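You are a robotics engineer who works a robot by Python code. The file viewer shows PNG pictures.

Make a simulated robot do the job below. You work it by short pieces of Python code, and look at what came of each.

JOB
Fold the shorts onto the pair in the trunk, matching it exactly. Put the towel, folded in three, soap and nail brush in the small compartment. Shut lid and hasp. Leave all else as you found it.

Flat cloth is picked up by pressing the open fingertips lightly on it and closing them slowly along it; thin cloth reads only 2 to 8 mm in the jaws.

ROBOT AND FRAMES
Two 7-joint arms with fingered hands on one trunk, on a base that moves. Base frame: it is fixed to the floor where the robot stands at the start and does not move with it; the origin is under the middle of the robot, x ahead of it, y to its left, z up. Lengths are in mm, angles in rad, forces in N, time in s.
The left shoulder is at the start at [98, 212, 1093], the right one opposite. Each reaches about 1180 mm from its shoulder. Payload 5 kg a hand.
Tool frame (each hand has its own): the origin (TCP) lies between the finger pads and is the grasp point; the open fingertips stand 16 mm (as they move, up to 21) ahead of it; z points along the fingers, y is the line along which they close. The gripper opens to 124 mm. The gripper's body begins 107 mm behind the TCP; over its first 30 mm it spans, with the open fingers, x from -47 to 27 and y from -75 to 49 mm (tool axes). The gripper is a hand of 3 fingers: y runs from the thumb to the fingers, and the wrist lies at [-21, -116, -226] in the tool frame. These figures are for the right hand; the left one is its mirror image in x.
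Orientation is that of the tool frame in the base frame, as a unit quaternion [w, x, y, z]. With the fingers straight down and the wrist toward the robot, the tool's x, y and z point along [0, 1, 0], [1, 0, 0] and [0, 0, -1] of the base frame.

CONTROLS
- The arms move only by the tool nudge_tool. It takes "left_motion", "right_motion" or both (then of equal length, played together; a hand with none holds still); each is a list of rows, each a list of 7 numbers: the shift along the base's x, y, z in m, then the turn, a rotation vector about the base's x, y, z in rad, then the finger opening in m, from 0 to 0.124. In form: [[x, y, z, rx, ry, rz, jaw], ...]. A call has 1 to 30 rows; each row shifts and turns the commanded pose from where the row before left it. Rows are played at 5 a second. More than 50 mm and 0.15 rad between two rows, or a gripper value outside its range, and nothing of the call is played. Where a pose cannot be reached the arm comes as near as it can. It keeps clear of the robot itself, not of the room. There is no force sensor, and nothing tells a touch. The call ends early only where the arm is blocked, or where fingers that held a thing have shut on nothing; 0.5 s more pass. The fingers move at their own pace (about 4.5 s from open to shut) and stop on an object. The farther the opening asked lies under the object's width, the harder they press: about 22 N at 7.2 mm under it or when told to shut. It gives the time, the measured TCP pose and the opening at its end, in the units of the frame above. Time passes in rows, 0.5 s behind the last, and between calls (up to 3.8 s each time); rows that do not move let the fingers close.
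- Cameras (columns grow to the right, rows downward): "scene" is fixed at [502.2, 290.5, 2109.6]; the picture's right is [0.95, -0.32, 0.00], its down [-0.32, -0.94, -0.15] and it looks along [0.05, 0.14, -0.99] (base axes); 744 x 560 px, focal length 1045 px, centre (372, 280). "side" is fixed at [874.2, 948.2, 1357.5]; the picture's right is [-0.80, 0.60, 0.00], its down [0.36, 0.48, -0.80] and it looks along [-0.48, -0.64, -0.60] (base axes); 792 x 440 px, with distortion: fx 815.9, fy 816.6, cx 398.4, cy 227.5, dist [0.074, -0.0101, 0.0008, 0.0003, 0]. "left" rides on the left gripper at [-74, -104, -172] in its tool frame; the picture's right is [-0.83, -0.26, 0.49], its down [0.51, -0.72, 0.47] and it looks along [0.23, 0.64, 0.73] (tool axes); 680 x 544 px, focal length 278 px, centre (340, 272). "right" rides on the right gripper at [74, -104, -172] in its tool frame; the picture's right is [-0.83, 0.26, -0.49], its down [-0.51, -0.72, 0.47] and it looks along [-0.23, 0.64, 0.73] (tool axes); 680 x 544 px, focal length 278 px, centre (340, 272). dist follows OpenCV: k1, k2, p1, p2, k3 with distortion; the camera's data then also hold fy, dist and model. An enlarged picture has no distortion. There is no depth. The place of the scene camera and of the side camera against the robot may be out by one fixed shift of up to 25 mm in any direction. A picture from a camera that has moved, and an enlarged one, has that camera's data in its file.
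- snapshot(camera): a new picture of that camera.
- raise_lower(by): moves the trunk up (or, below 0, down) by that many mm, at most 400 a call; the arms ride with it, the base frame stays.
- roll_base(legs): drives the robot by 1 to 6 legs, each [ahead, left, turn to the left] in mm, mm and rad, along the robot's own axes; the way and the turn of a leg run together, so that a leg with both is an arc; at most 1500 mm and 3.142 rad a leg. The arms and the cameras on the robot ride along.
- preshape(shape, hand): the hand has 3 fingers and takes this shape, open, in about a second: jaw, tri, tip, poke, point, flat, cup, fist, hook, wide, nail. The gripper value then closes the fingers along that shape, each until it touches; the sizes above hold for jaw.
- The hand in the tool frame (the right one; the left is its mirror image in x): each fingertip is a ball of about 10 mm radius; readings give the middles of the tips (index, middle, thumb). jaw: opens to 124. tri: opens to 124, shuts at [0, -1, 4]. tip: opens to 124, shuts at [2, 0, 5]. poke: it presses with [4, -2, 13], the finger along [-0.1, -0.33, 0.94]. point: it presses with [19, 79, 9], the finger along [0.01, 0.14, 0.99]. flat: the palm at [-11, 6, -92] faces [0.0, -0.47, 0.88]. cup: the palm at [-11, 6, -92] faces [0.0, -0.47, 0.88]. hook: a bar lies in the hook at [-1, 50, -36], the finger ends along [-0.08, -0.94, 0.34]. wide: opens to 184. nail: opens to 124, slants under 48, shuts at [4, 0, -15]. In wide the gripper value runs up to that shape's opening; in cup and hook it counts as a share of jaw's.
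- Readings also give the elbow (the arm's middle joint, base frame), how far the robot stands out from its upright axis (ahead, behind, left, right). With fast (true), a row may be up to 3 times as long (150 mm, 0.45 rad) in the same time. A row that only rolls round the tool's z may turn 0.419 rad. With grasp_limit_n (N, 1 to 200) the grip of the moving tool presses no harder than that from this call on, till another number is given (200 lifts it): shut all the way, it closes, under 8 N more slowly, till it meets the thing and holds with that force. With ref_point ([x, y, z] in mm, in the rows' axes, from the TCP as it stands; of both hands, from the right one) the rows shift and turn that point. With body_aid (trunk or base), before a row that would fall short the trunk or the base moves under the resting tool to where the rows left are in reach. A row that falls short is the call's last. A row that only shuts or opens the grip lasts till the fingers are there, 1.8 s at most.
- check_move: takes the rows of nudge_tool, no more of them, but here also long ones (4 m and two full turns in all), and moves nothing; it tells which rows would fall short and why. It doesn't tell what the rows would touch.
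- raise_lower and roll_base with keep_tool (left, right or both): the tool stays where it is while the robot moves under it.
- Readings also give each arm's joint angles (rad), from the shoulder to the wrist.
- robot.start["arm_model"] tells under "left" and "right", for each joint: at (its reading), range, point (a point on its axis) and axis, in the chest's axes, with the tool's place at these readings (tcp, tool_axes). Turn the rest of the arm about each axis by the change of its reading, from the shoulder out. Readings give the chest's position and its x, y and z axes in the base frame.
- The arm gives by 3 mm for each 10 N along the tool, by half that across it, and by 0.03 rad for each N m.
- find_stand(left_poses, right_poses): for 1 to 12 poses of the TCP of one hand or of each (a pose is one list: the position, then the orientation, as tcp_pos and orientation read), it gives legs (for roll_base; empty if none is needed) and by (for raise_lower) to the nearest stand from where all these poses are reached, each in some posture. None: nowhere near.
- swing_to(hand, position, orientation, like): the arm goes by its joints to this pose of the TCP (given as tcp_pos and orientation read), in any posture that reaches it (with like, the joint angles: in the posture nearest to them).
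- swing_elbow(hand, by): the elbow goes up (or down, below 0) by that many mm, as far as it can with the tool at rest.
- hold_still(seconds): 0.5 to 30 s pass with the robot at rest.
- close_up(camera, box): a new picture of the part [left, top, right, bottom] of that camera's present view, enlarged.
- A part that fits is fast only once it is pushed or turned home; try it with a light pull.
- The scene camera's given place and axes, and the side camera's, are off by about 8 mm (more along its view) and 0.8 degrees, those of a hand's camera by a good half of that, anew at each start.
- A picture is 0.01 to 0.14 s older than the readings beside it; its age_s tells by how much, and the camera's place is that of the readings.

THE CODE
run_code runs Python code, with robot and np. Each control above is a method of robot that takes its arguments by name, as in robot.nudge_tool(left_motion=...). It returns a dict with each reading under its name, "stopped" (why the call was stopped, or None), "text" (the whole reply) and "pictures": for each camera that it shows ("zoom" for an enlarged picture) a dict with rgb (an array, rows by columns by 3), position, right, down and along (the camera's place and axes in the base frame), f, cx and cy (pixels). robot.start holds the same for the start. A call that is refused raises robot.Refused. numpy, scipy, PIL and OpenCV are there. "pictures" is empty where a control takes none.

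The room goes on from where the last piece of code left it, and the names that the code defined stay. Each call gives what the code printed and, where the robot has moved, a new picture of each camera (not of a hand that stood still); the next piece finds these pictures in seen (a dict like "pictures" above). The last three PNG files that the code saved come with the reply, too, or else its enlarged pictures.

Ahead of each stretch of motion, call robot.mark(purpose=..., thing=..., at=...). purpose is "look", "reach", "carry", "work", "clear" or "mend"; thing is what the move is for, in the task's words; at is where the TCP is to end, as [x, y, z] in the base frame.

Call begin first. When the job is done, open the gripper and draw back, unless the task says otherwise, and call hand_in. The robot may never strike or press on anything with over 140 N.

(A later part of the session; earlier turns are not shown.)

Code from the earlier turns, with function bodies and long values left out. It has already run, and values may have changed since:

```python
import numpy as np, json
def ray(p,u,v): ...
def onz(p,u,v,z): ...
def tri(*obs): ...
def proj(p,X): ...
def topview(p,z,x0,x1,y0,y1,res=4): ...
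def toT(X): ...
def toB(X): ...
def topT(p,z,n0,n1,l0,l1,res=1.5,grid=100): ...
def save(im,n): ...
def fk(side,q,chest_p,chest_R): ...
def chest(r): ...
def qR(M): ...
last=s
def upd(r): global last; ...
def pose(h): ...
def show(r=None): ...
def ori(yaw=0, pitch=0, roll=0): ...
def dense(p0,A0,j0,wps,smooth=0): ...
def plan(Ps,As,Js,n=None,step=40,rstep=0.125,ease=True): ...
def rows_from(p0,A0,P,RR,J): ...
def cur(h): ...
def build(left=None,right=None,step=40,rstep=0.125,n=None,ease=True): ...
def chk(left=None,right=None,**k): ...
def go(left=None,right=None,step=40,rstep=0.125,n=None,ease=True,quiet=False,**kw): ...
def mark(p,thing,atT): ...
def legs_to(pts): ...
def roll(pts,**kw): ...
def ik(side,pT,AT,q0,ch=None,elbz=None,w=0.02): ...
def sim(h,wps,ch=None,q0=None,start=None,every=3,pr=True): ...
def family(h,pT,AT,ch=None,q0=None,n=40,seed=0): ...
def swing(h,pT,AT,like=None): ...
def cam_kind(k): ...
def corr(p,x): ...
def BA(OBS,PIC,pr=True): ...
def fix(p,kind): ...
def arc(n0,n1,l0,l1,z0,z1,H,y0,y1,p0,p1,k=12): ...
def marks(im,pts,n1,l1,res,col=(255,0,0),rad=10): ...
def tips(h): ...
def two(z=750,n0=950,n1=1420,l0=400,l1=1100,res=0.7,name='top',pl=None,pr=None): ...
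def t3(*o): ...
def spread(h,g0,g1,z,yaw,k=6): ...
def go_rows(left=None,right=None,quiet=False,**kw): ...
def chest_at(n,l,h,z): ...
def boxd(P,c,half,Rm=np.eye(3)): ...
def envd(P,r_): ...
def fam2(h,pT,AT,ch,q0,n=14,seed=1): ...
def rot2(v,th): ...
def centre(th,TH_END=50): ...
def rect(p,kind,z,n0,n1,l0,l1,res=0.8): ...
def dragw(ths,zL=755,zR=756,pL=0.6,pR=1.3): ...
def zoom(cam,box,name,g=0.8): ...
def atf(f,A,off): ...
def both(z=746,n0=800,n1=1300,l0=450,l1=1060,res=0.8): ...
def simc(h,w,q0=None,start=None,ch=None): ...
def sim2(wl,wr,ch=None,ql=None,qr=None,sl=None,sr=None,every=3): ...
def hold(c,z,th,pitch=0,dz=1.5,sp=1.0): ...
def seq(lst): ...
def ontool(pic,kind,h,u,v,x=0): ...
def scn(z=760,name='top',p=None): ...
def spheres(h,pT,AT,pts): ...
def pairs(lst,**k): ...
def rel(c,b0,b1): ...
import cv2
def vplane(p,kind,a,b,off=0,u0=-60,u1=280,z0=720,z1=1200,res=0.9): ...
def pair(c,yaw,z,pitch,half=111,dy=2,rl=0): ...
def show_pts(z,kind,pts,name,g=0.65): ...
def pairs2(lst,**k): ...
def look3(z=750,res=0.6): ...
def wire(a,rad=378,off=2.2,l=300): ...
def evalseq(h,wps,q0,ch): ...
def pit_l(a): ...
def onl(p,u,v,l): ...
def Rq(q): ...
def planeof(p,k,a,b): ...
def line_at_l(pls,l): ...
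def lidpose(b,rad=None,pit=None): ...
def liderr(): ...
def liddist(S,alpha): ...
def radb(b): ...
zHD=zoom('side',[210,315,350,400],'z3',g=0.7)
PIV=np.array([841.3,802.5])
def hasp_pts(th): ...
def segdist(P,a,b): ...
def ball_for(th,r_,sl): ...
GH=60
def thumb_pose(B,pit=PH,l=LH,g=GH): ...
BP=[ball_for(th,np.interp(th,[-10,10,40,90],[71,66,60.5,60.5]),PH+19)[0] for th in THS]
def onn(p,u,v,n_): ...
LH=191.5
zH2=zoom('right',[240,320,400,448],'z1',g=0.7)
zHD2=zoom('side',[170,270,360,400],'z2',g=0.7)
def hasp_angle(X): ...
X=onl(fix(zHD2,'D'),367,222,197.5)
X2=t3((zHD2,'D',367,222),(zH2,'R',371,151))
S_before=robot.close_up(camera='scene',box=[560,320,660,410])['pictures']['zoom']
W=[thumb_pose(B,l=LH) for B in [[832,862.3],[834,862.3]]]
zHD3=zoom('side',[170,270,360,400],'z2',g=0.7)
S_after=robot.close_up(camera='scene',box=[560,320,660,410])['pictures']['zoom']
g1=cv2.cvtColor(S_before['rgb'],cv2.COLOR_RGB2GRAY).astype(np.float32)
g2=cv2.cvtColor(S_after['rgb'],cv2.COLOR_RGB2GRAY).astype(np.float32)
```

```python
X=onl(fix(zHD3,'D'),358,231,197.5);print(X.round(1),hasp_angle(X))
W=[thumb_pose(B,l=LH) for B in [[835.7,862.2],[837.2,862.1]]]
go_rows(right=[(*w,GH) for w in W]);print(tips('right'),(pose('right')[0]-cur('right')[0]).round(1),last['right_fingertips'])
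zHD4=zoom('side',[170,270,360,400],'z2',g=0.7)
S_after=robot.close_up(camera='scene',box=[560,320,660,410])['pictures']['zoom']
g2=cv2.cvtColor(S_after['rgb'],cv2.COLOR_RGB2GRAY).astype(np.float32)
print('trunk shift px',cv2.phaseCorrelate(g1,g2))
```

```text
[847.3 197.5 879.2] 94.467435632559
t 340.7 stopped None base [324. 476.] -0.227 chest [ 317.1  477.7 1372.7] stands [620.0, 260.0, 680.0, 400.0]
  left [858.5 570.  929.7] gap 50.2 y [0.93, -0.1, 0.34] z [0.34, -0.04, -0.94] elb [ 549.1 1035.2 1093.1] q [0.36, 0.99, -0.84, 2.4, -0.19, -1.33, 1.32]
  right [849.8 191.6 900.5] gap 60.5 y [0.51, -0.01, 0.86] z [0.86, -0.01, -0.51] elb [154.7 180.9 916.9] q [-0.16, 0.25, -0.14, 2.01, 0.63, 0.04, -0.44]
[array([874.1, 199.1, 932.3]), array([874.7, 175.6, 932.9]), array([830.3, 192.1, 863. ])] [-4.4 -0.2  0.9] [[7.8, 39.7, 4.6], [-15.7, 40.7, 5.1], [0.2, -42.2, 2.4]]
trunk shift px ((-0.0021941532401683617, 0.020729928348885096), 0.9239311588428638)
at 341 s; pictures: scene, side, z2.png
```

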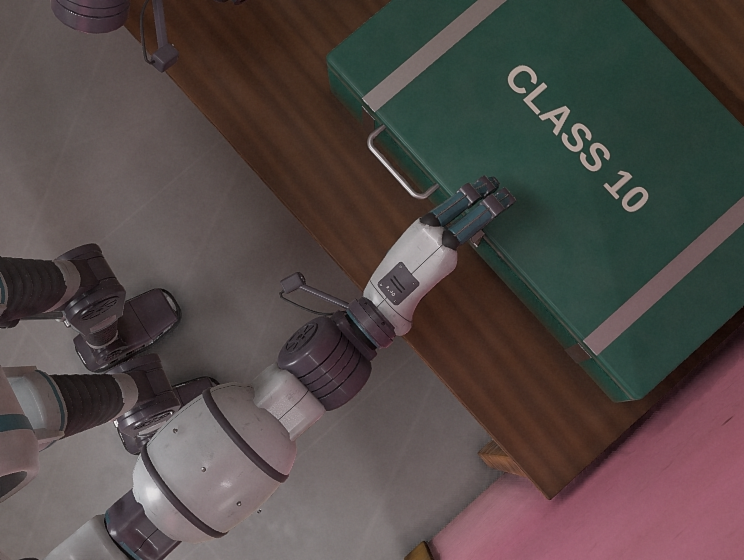

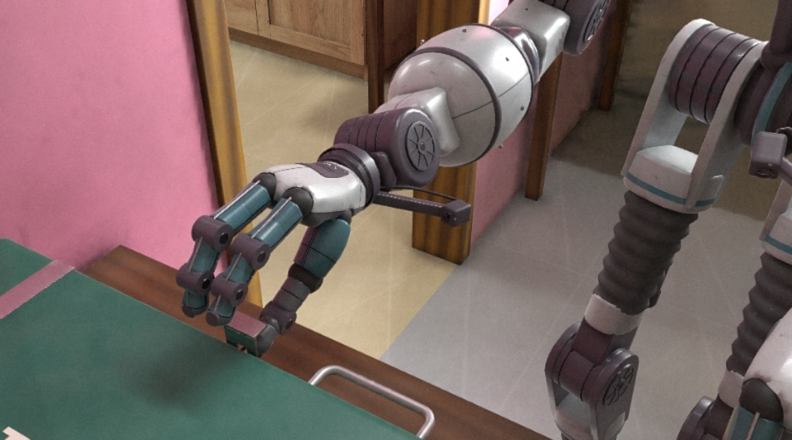

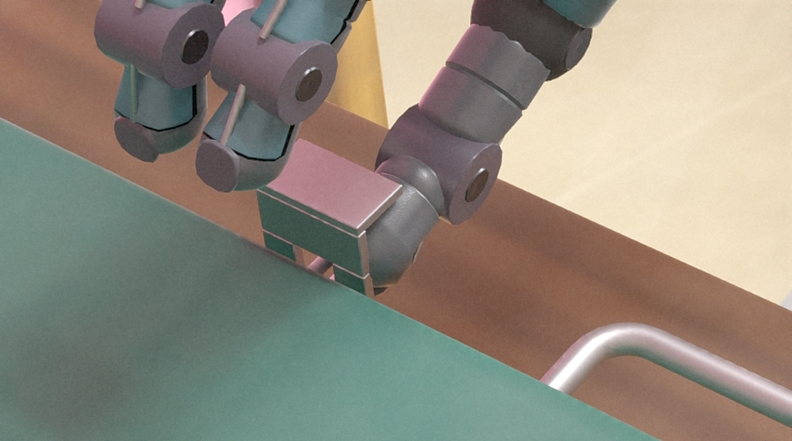

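```python
mark('clear','hasp',[735,130,910])
W=[thumb_pose(B,l=LH) for B in [[829,861.5],[820,860.5],[805,860]]]
go_rows(right=[(*w,GH) for w in W],quiet=True)
go(right=[([785,180,900],ori(-1,57),66),([730,130,910],ori(-3,48),76)],step=35)
zF=zoom('right',[130,220,400,436],'z1',g=0.7);zFD=zoom('side',[170,270,360,400],'z2',g=0.7);zFS=zoom('scene',[410,180,530,280],'z3',g=0.7)
```

```text
t 343.4 stopped None base [324. 476.] -0.227 chest [ 319.5  477.2 1372.1] stands [560.0, 280.0, 680.0, 430.0]
  left [858.6 570.2 927.5] gap 50.2 y [0.93, -0.1, 0.34] z [0.34, -0.04, -0.94] elb [ 549.2 1035.2 1092.1] q [0.36, 0.99, -0.84, 2.4, -0.19, -1.33, 1.32]
  right [729.  129.7 907.9] gap 74.1 y [0.67, -0.04, 0.74] z [0.74, -0.04, -0.67] elb [ 45.6 190.5 963. ] q [-0.41, 0.27, 0.1, 2.25, 0.69, -0.21, -0.4]
at 343 s; pictures: scene, right, side, z1.png, z2.png, z3.png
```

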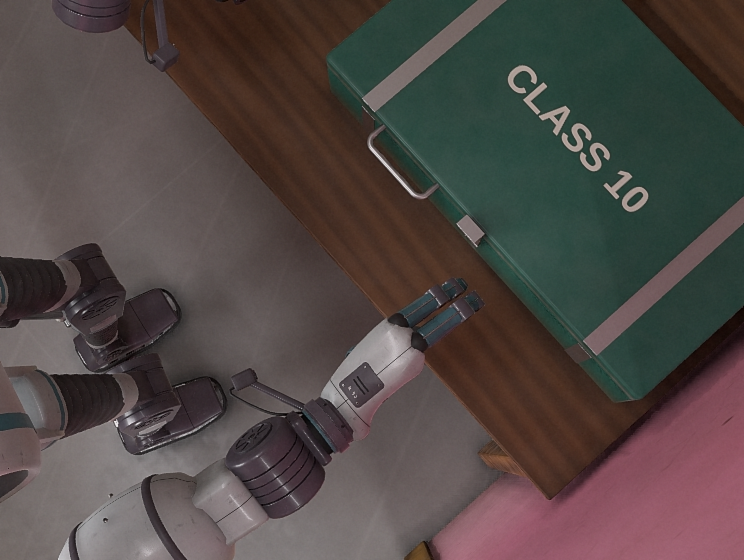

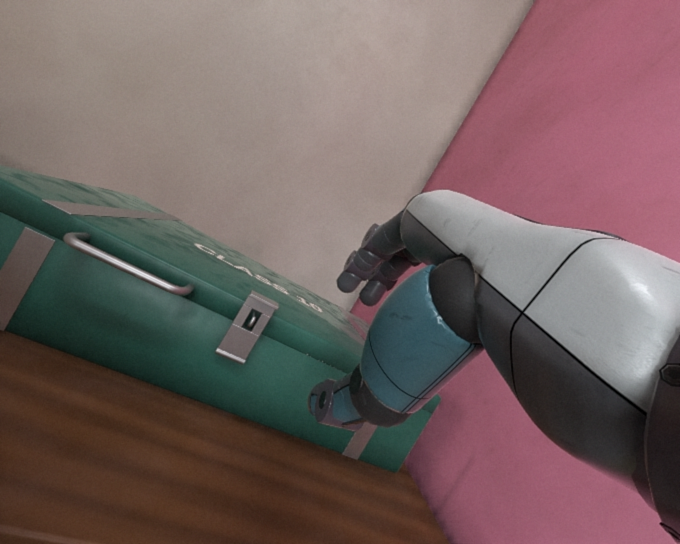

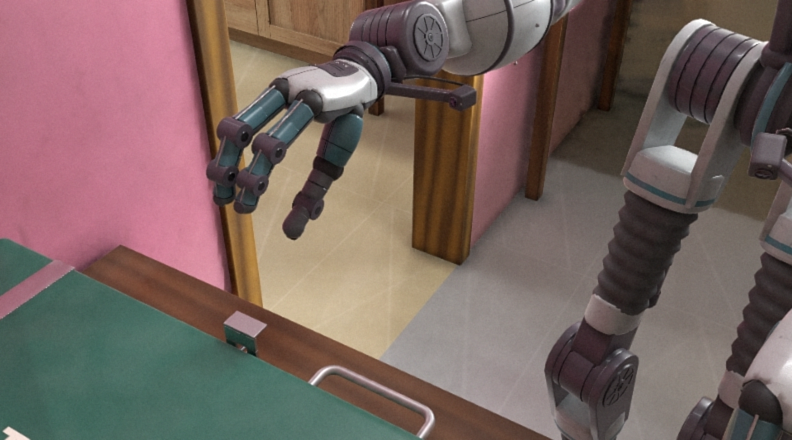

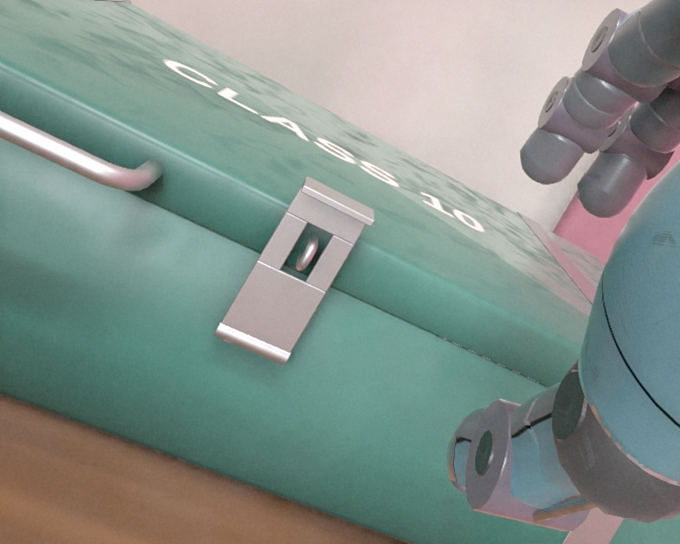

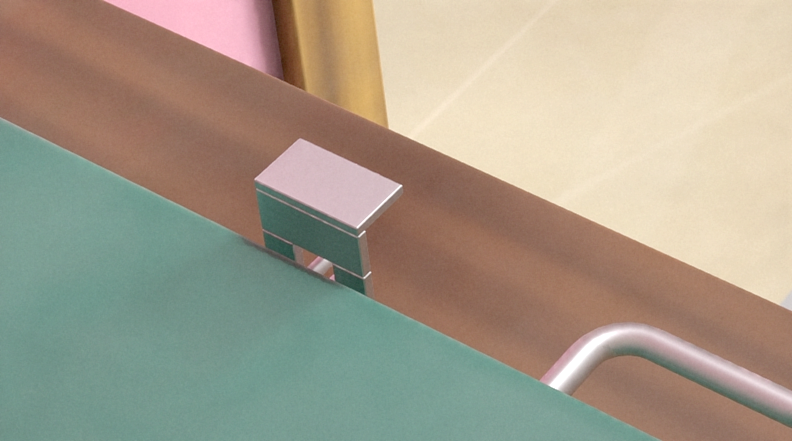

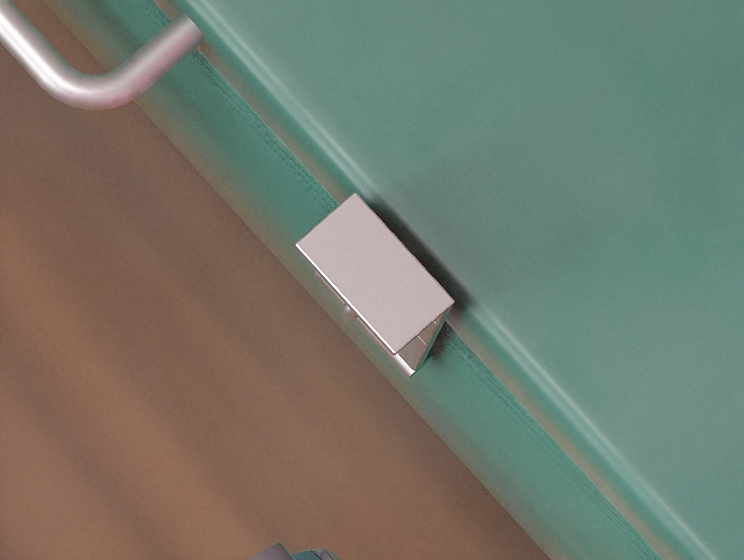

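```python
upd(robot.hold_still(seconds=2))
zG=robot.close_up(camera='side',box=[170,270,360,400])['pictures']['zoom']
a_=cv2.cvtColor(zFD['rgb'],cv2.COLOR_RGB2GRAY).astype(np.float32)[120:310,230:430];b_=cv2.cvtColor(zG['rgb'],cv2.COLOR_RGB2GRAY).astype(np.float32)[120:310,230:430]
print('hasp drift px',cv2.phaseCorrelate(a_,b_));show()
save(zG['rgb'],'z1')
```

```text
hasp drift px ((0.00417012567054087, -0.015906547571859164), 1.0297810451189677)
t 345.4 stopped None base [325. 476.] -0.227 chest [ 318.5  477.3 1372.7] stands [560.0, 280.0, 680.0, 430.0]
  left [859.3 570.  929.2] gap 50.2 y [0.93, -0.1, 0.34] z [0.34, -0.04, -0.94] elb [ 549.1 1035.2 1093.1] q [0.36, 0.99, -0.84, 2.4, -0.19, -1.33, 1.32]
  right [729.8 129.8 909.6] gap 74.1 y [0.67, -0.04, 0.74] z [0.74, -0.04, -0.67] elb [ 46.  191.4 963.1] q [-0.41, 0.26, 0.1, 2.25, 0.69, -0.21, -0.41]
at 345 s; pictures: scene, side, z1.png
```

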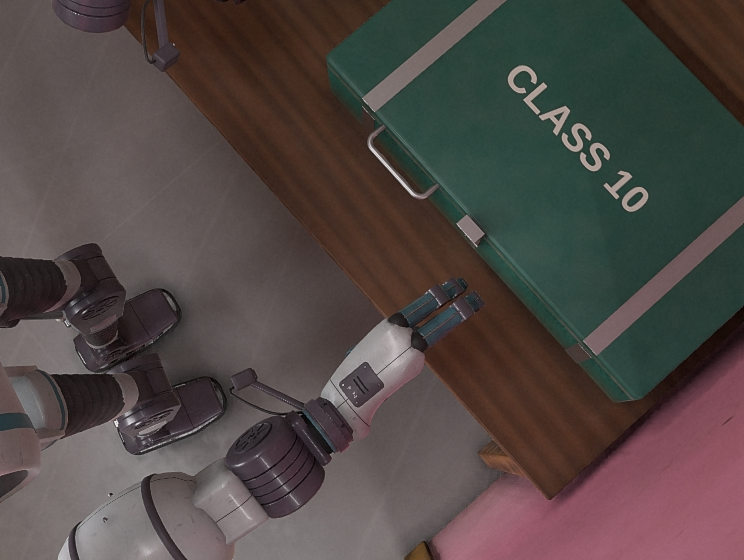

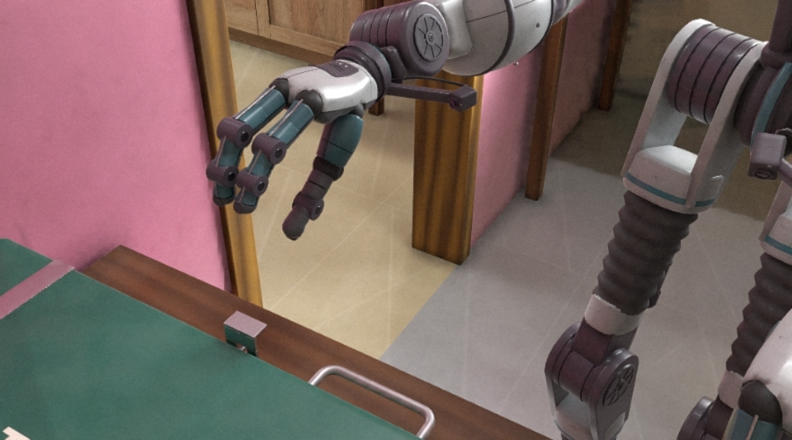

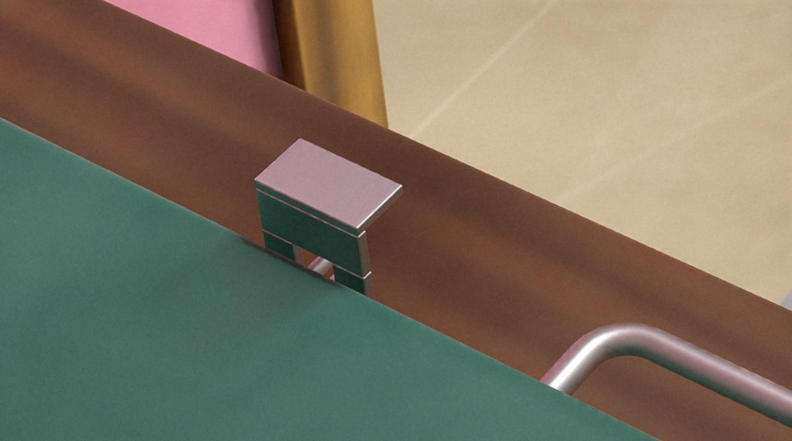

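Request:
hand_in()

```text
Handed in.
```

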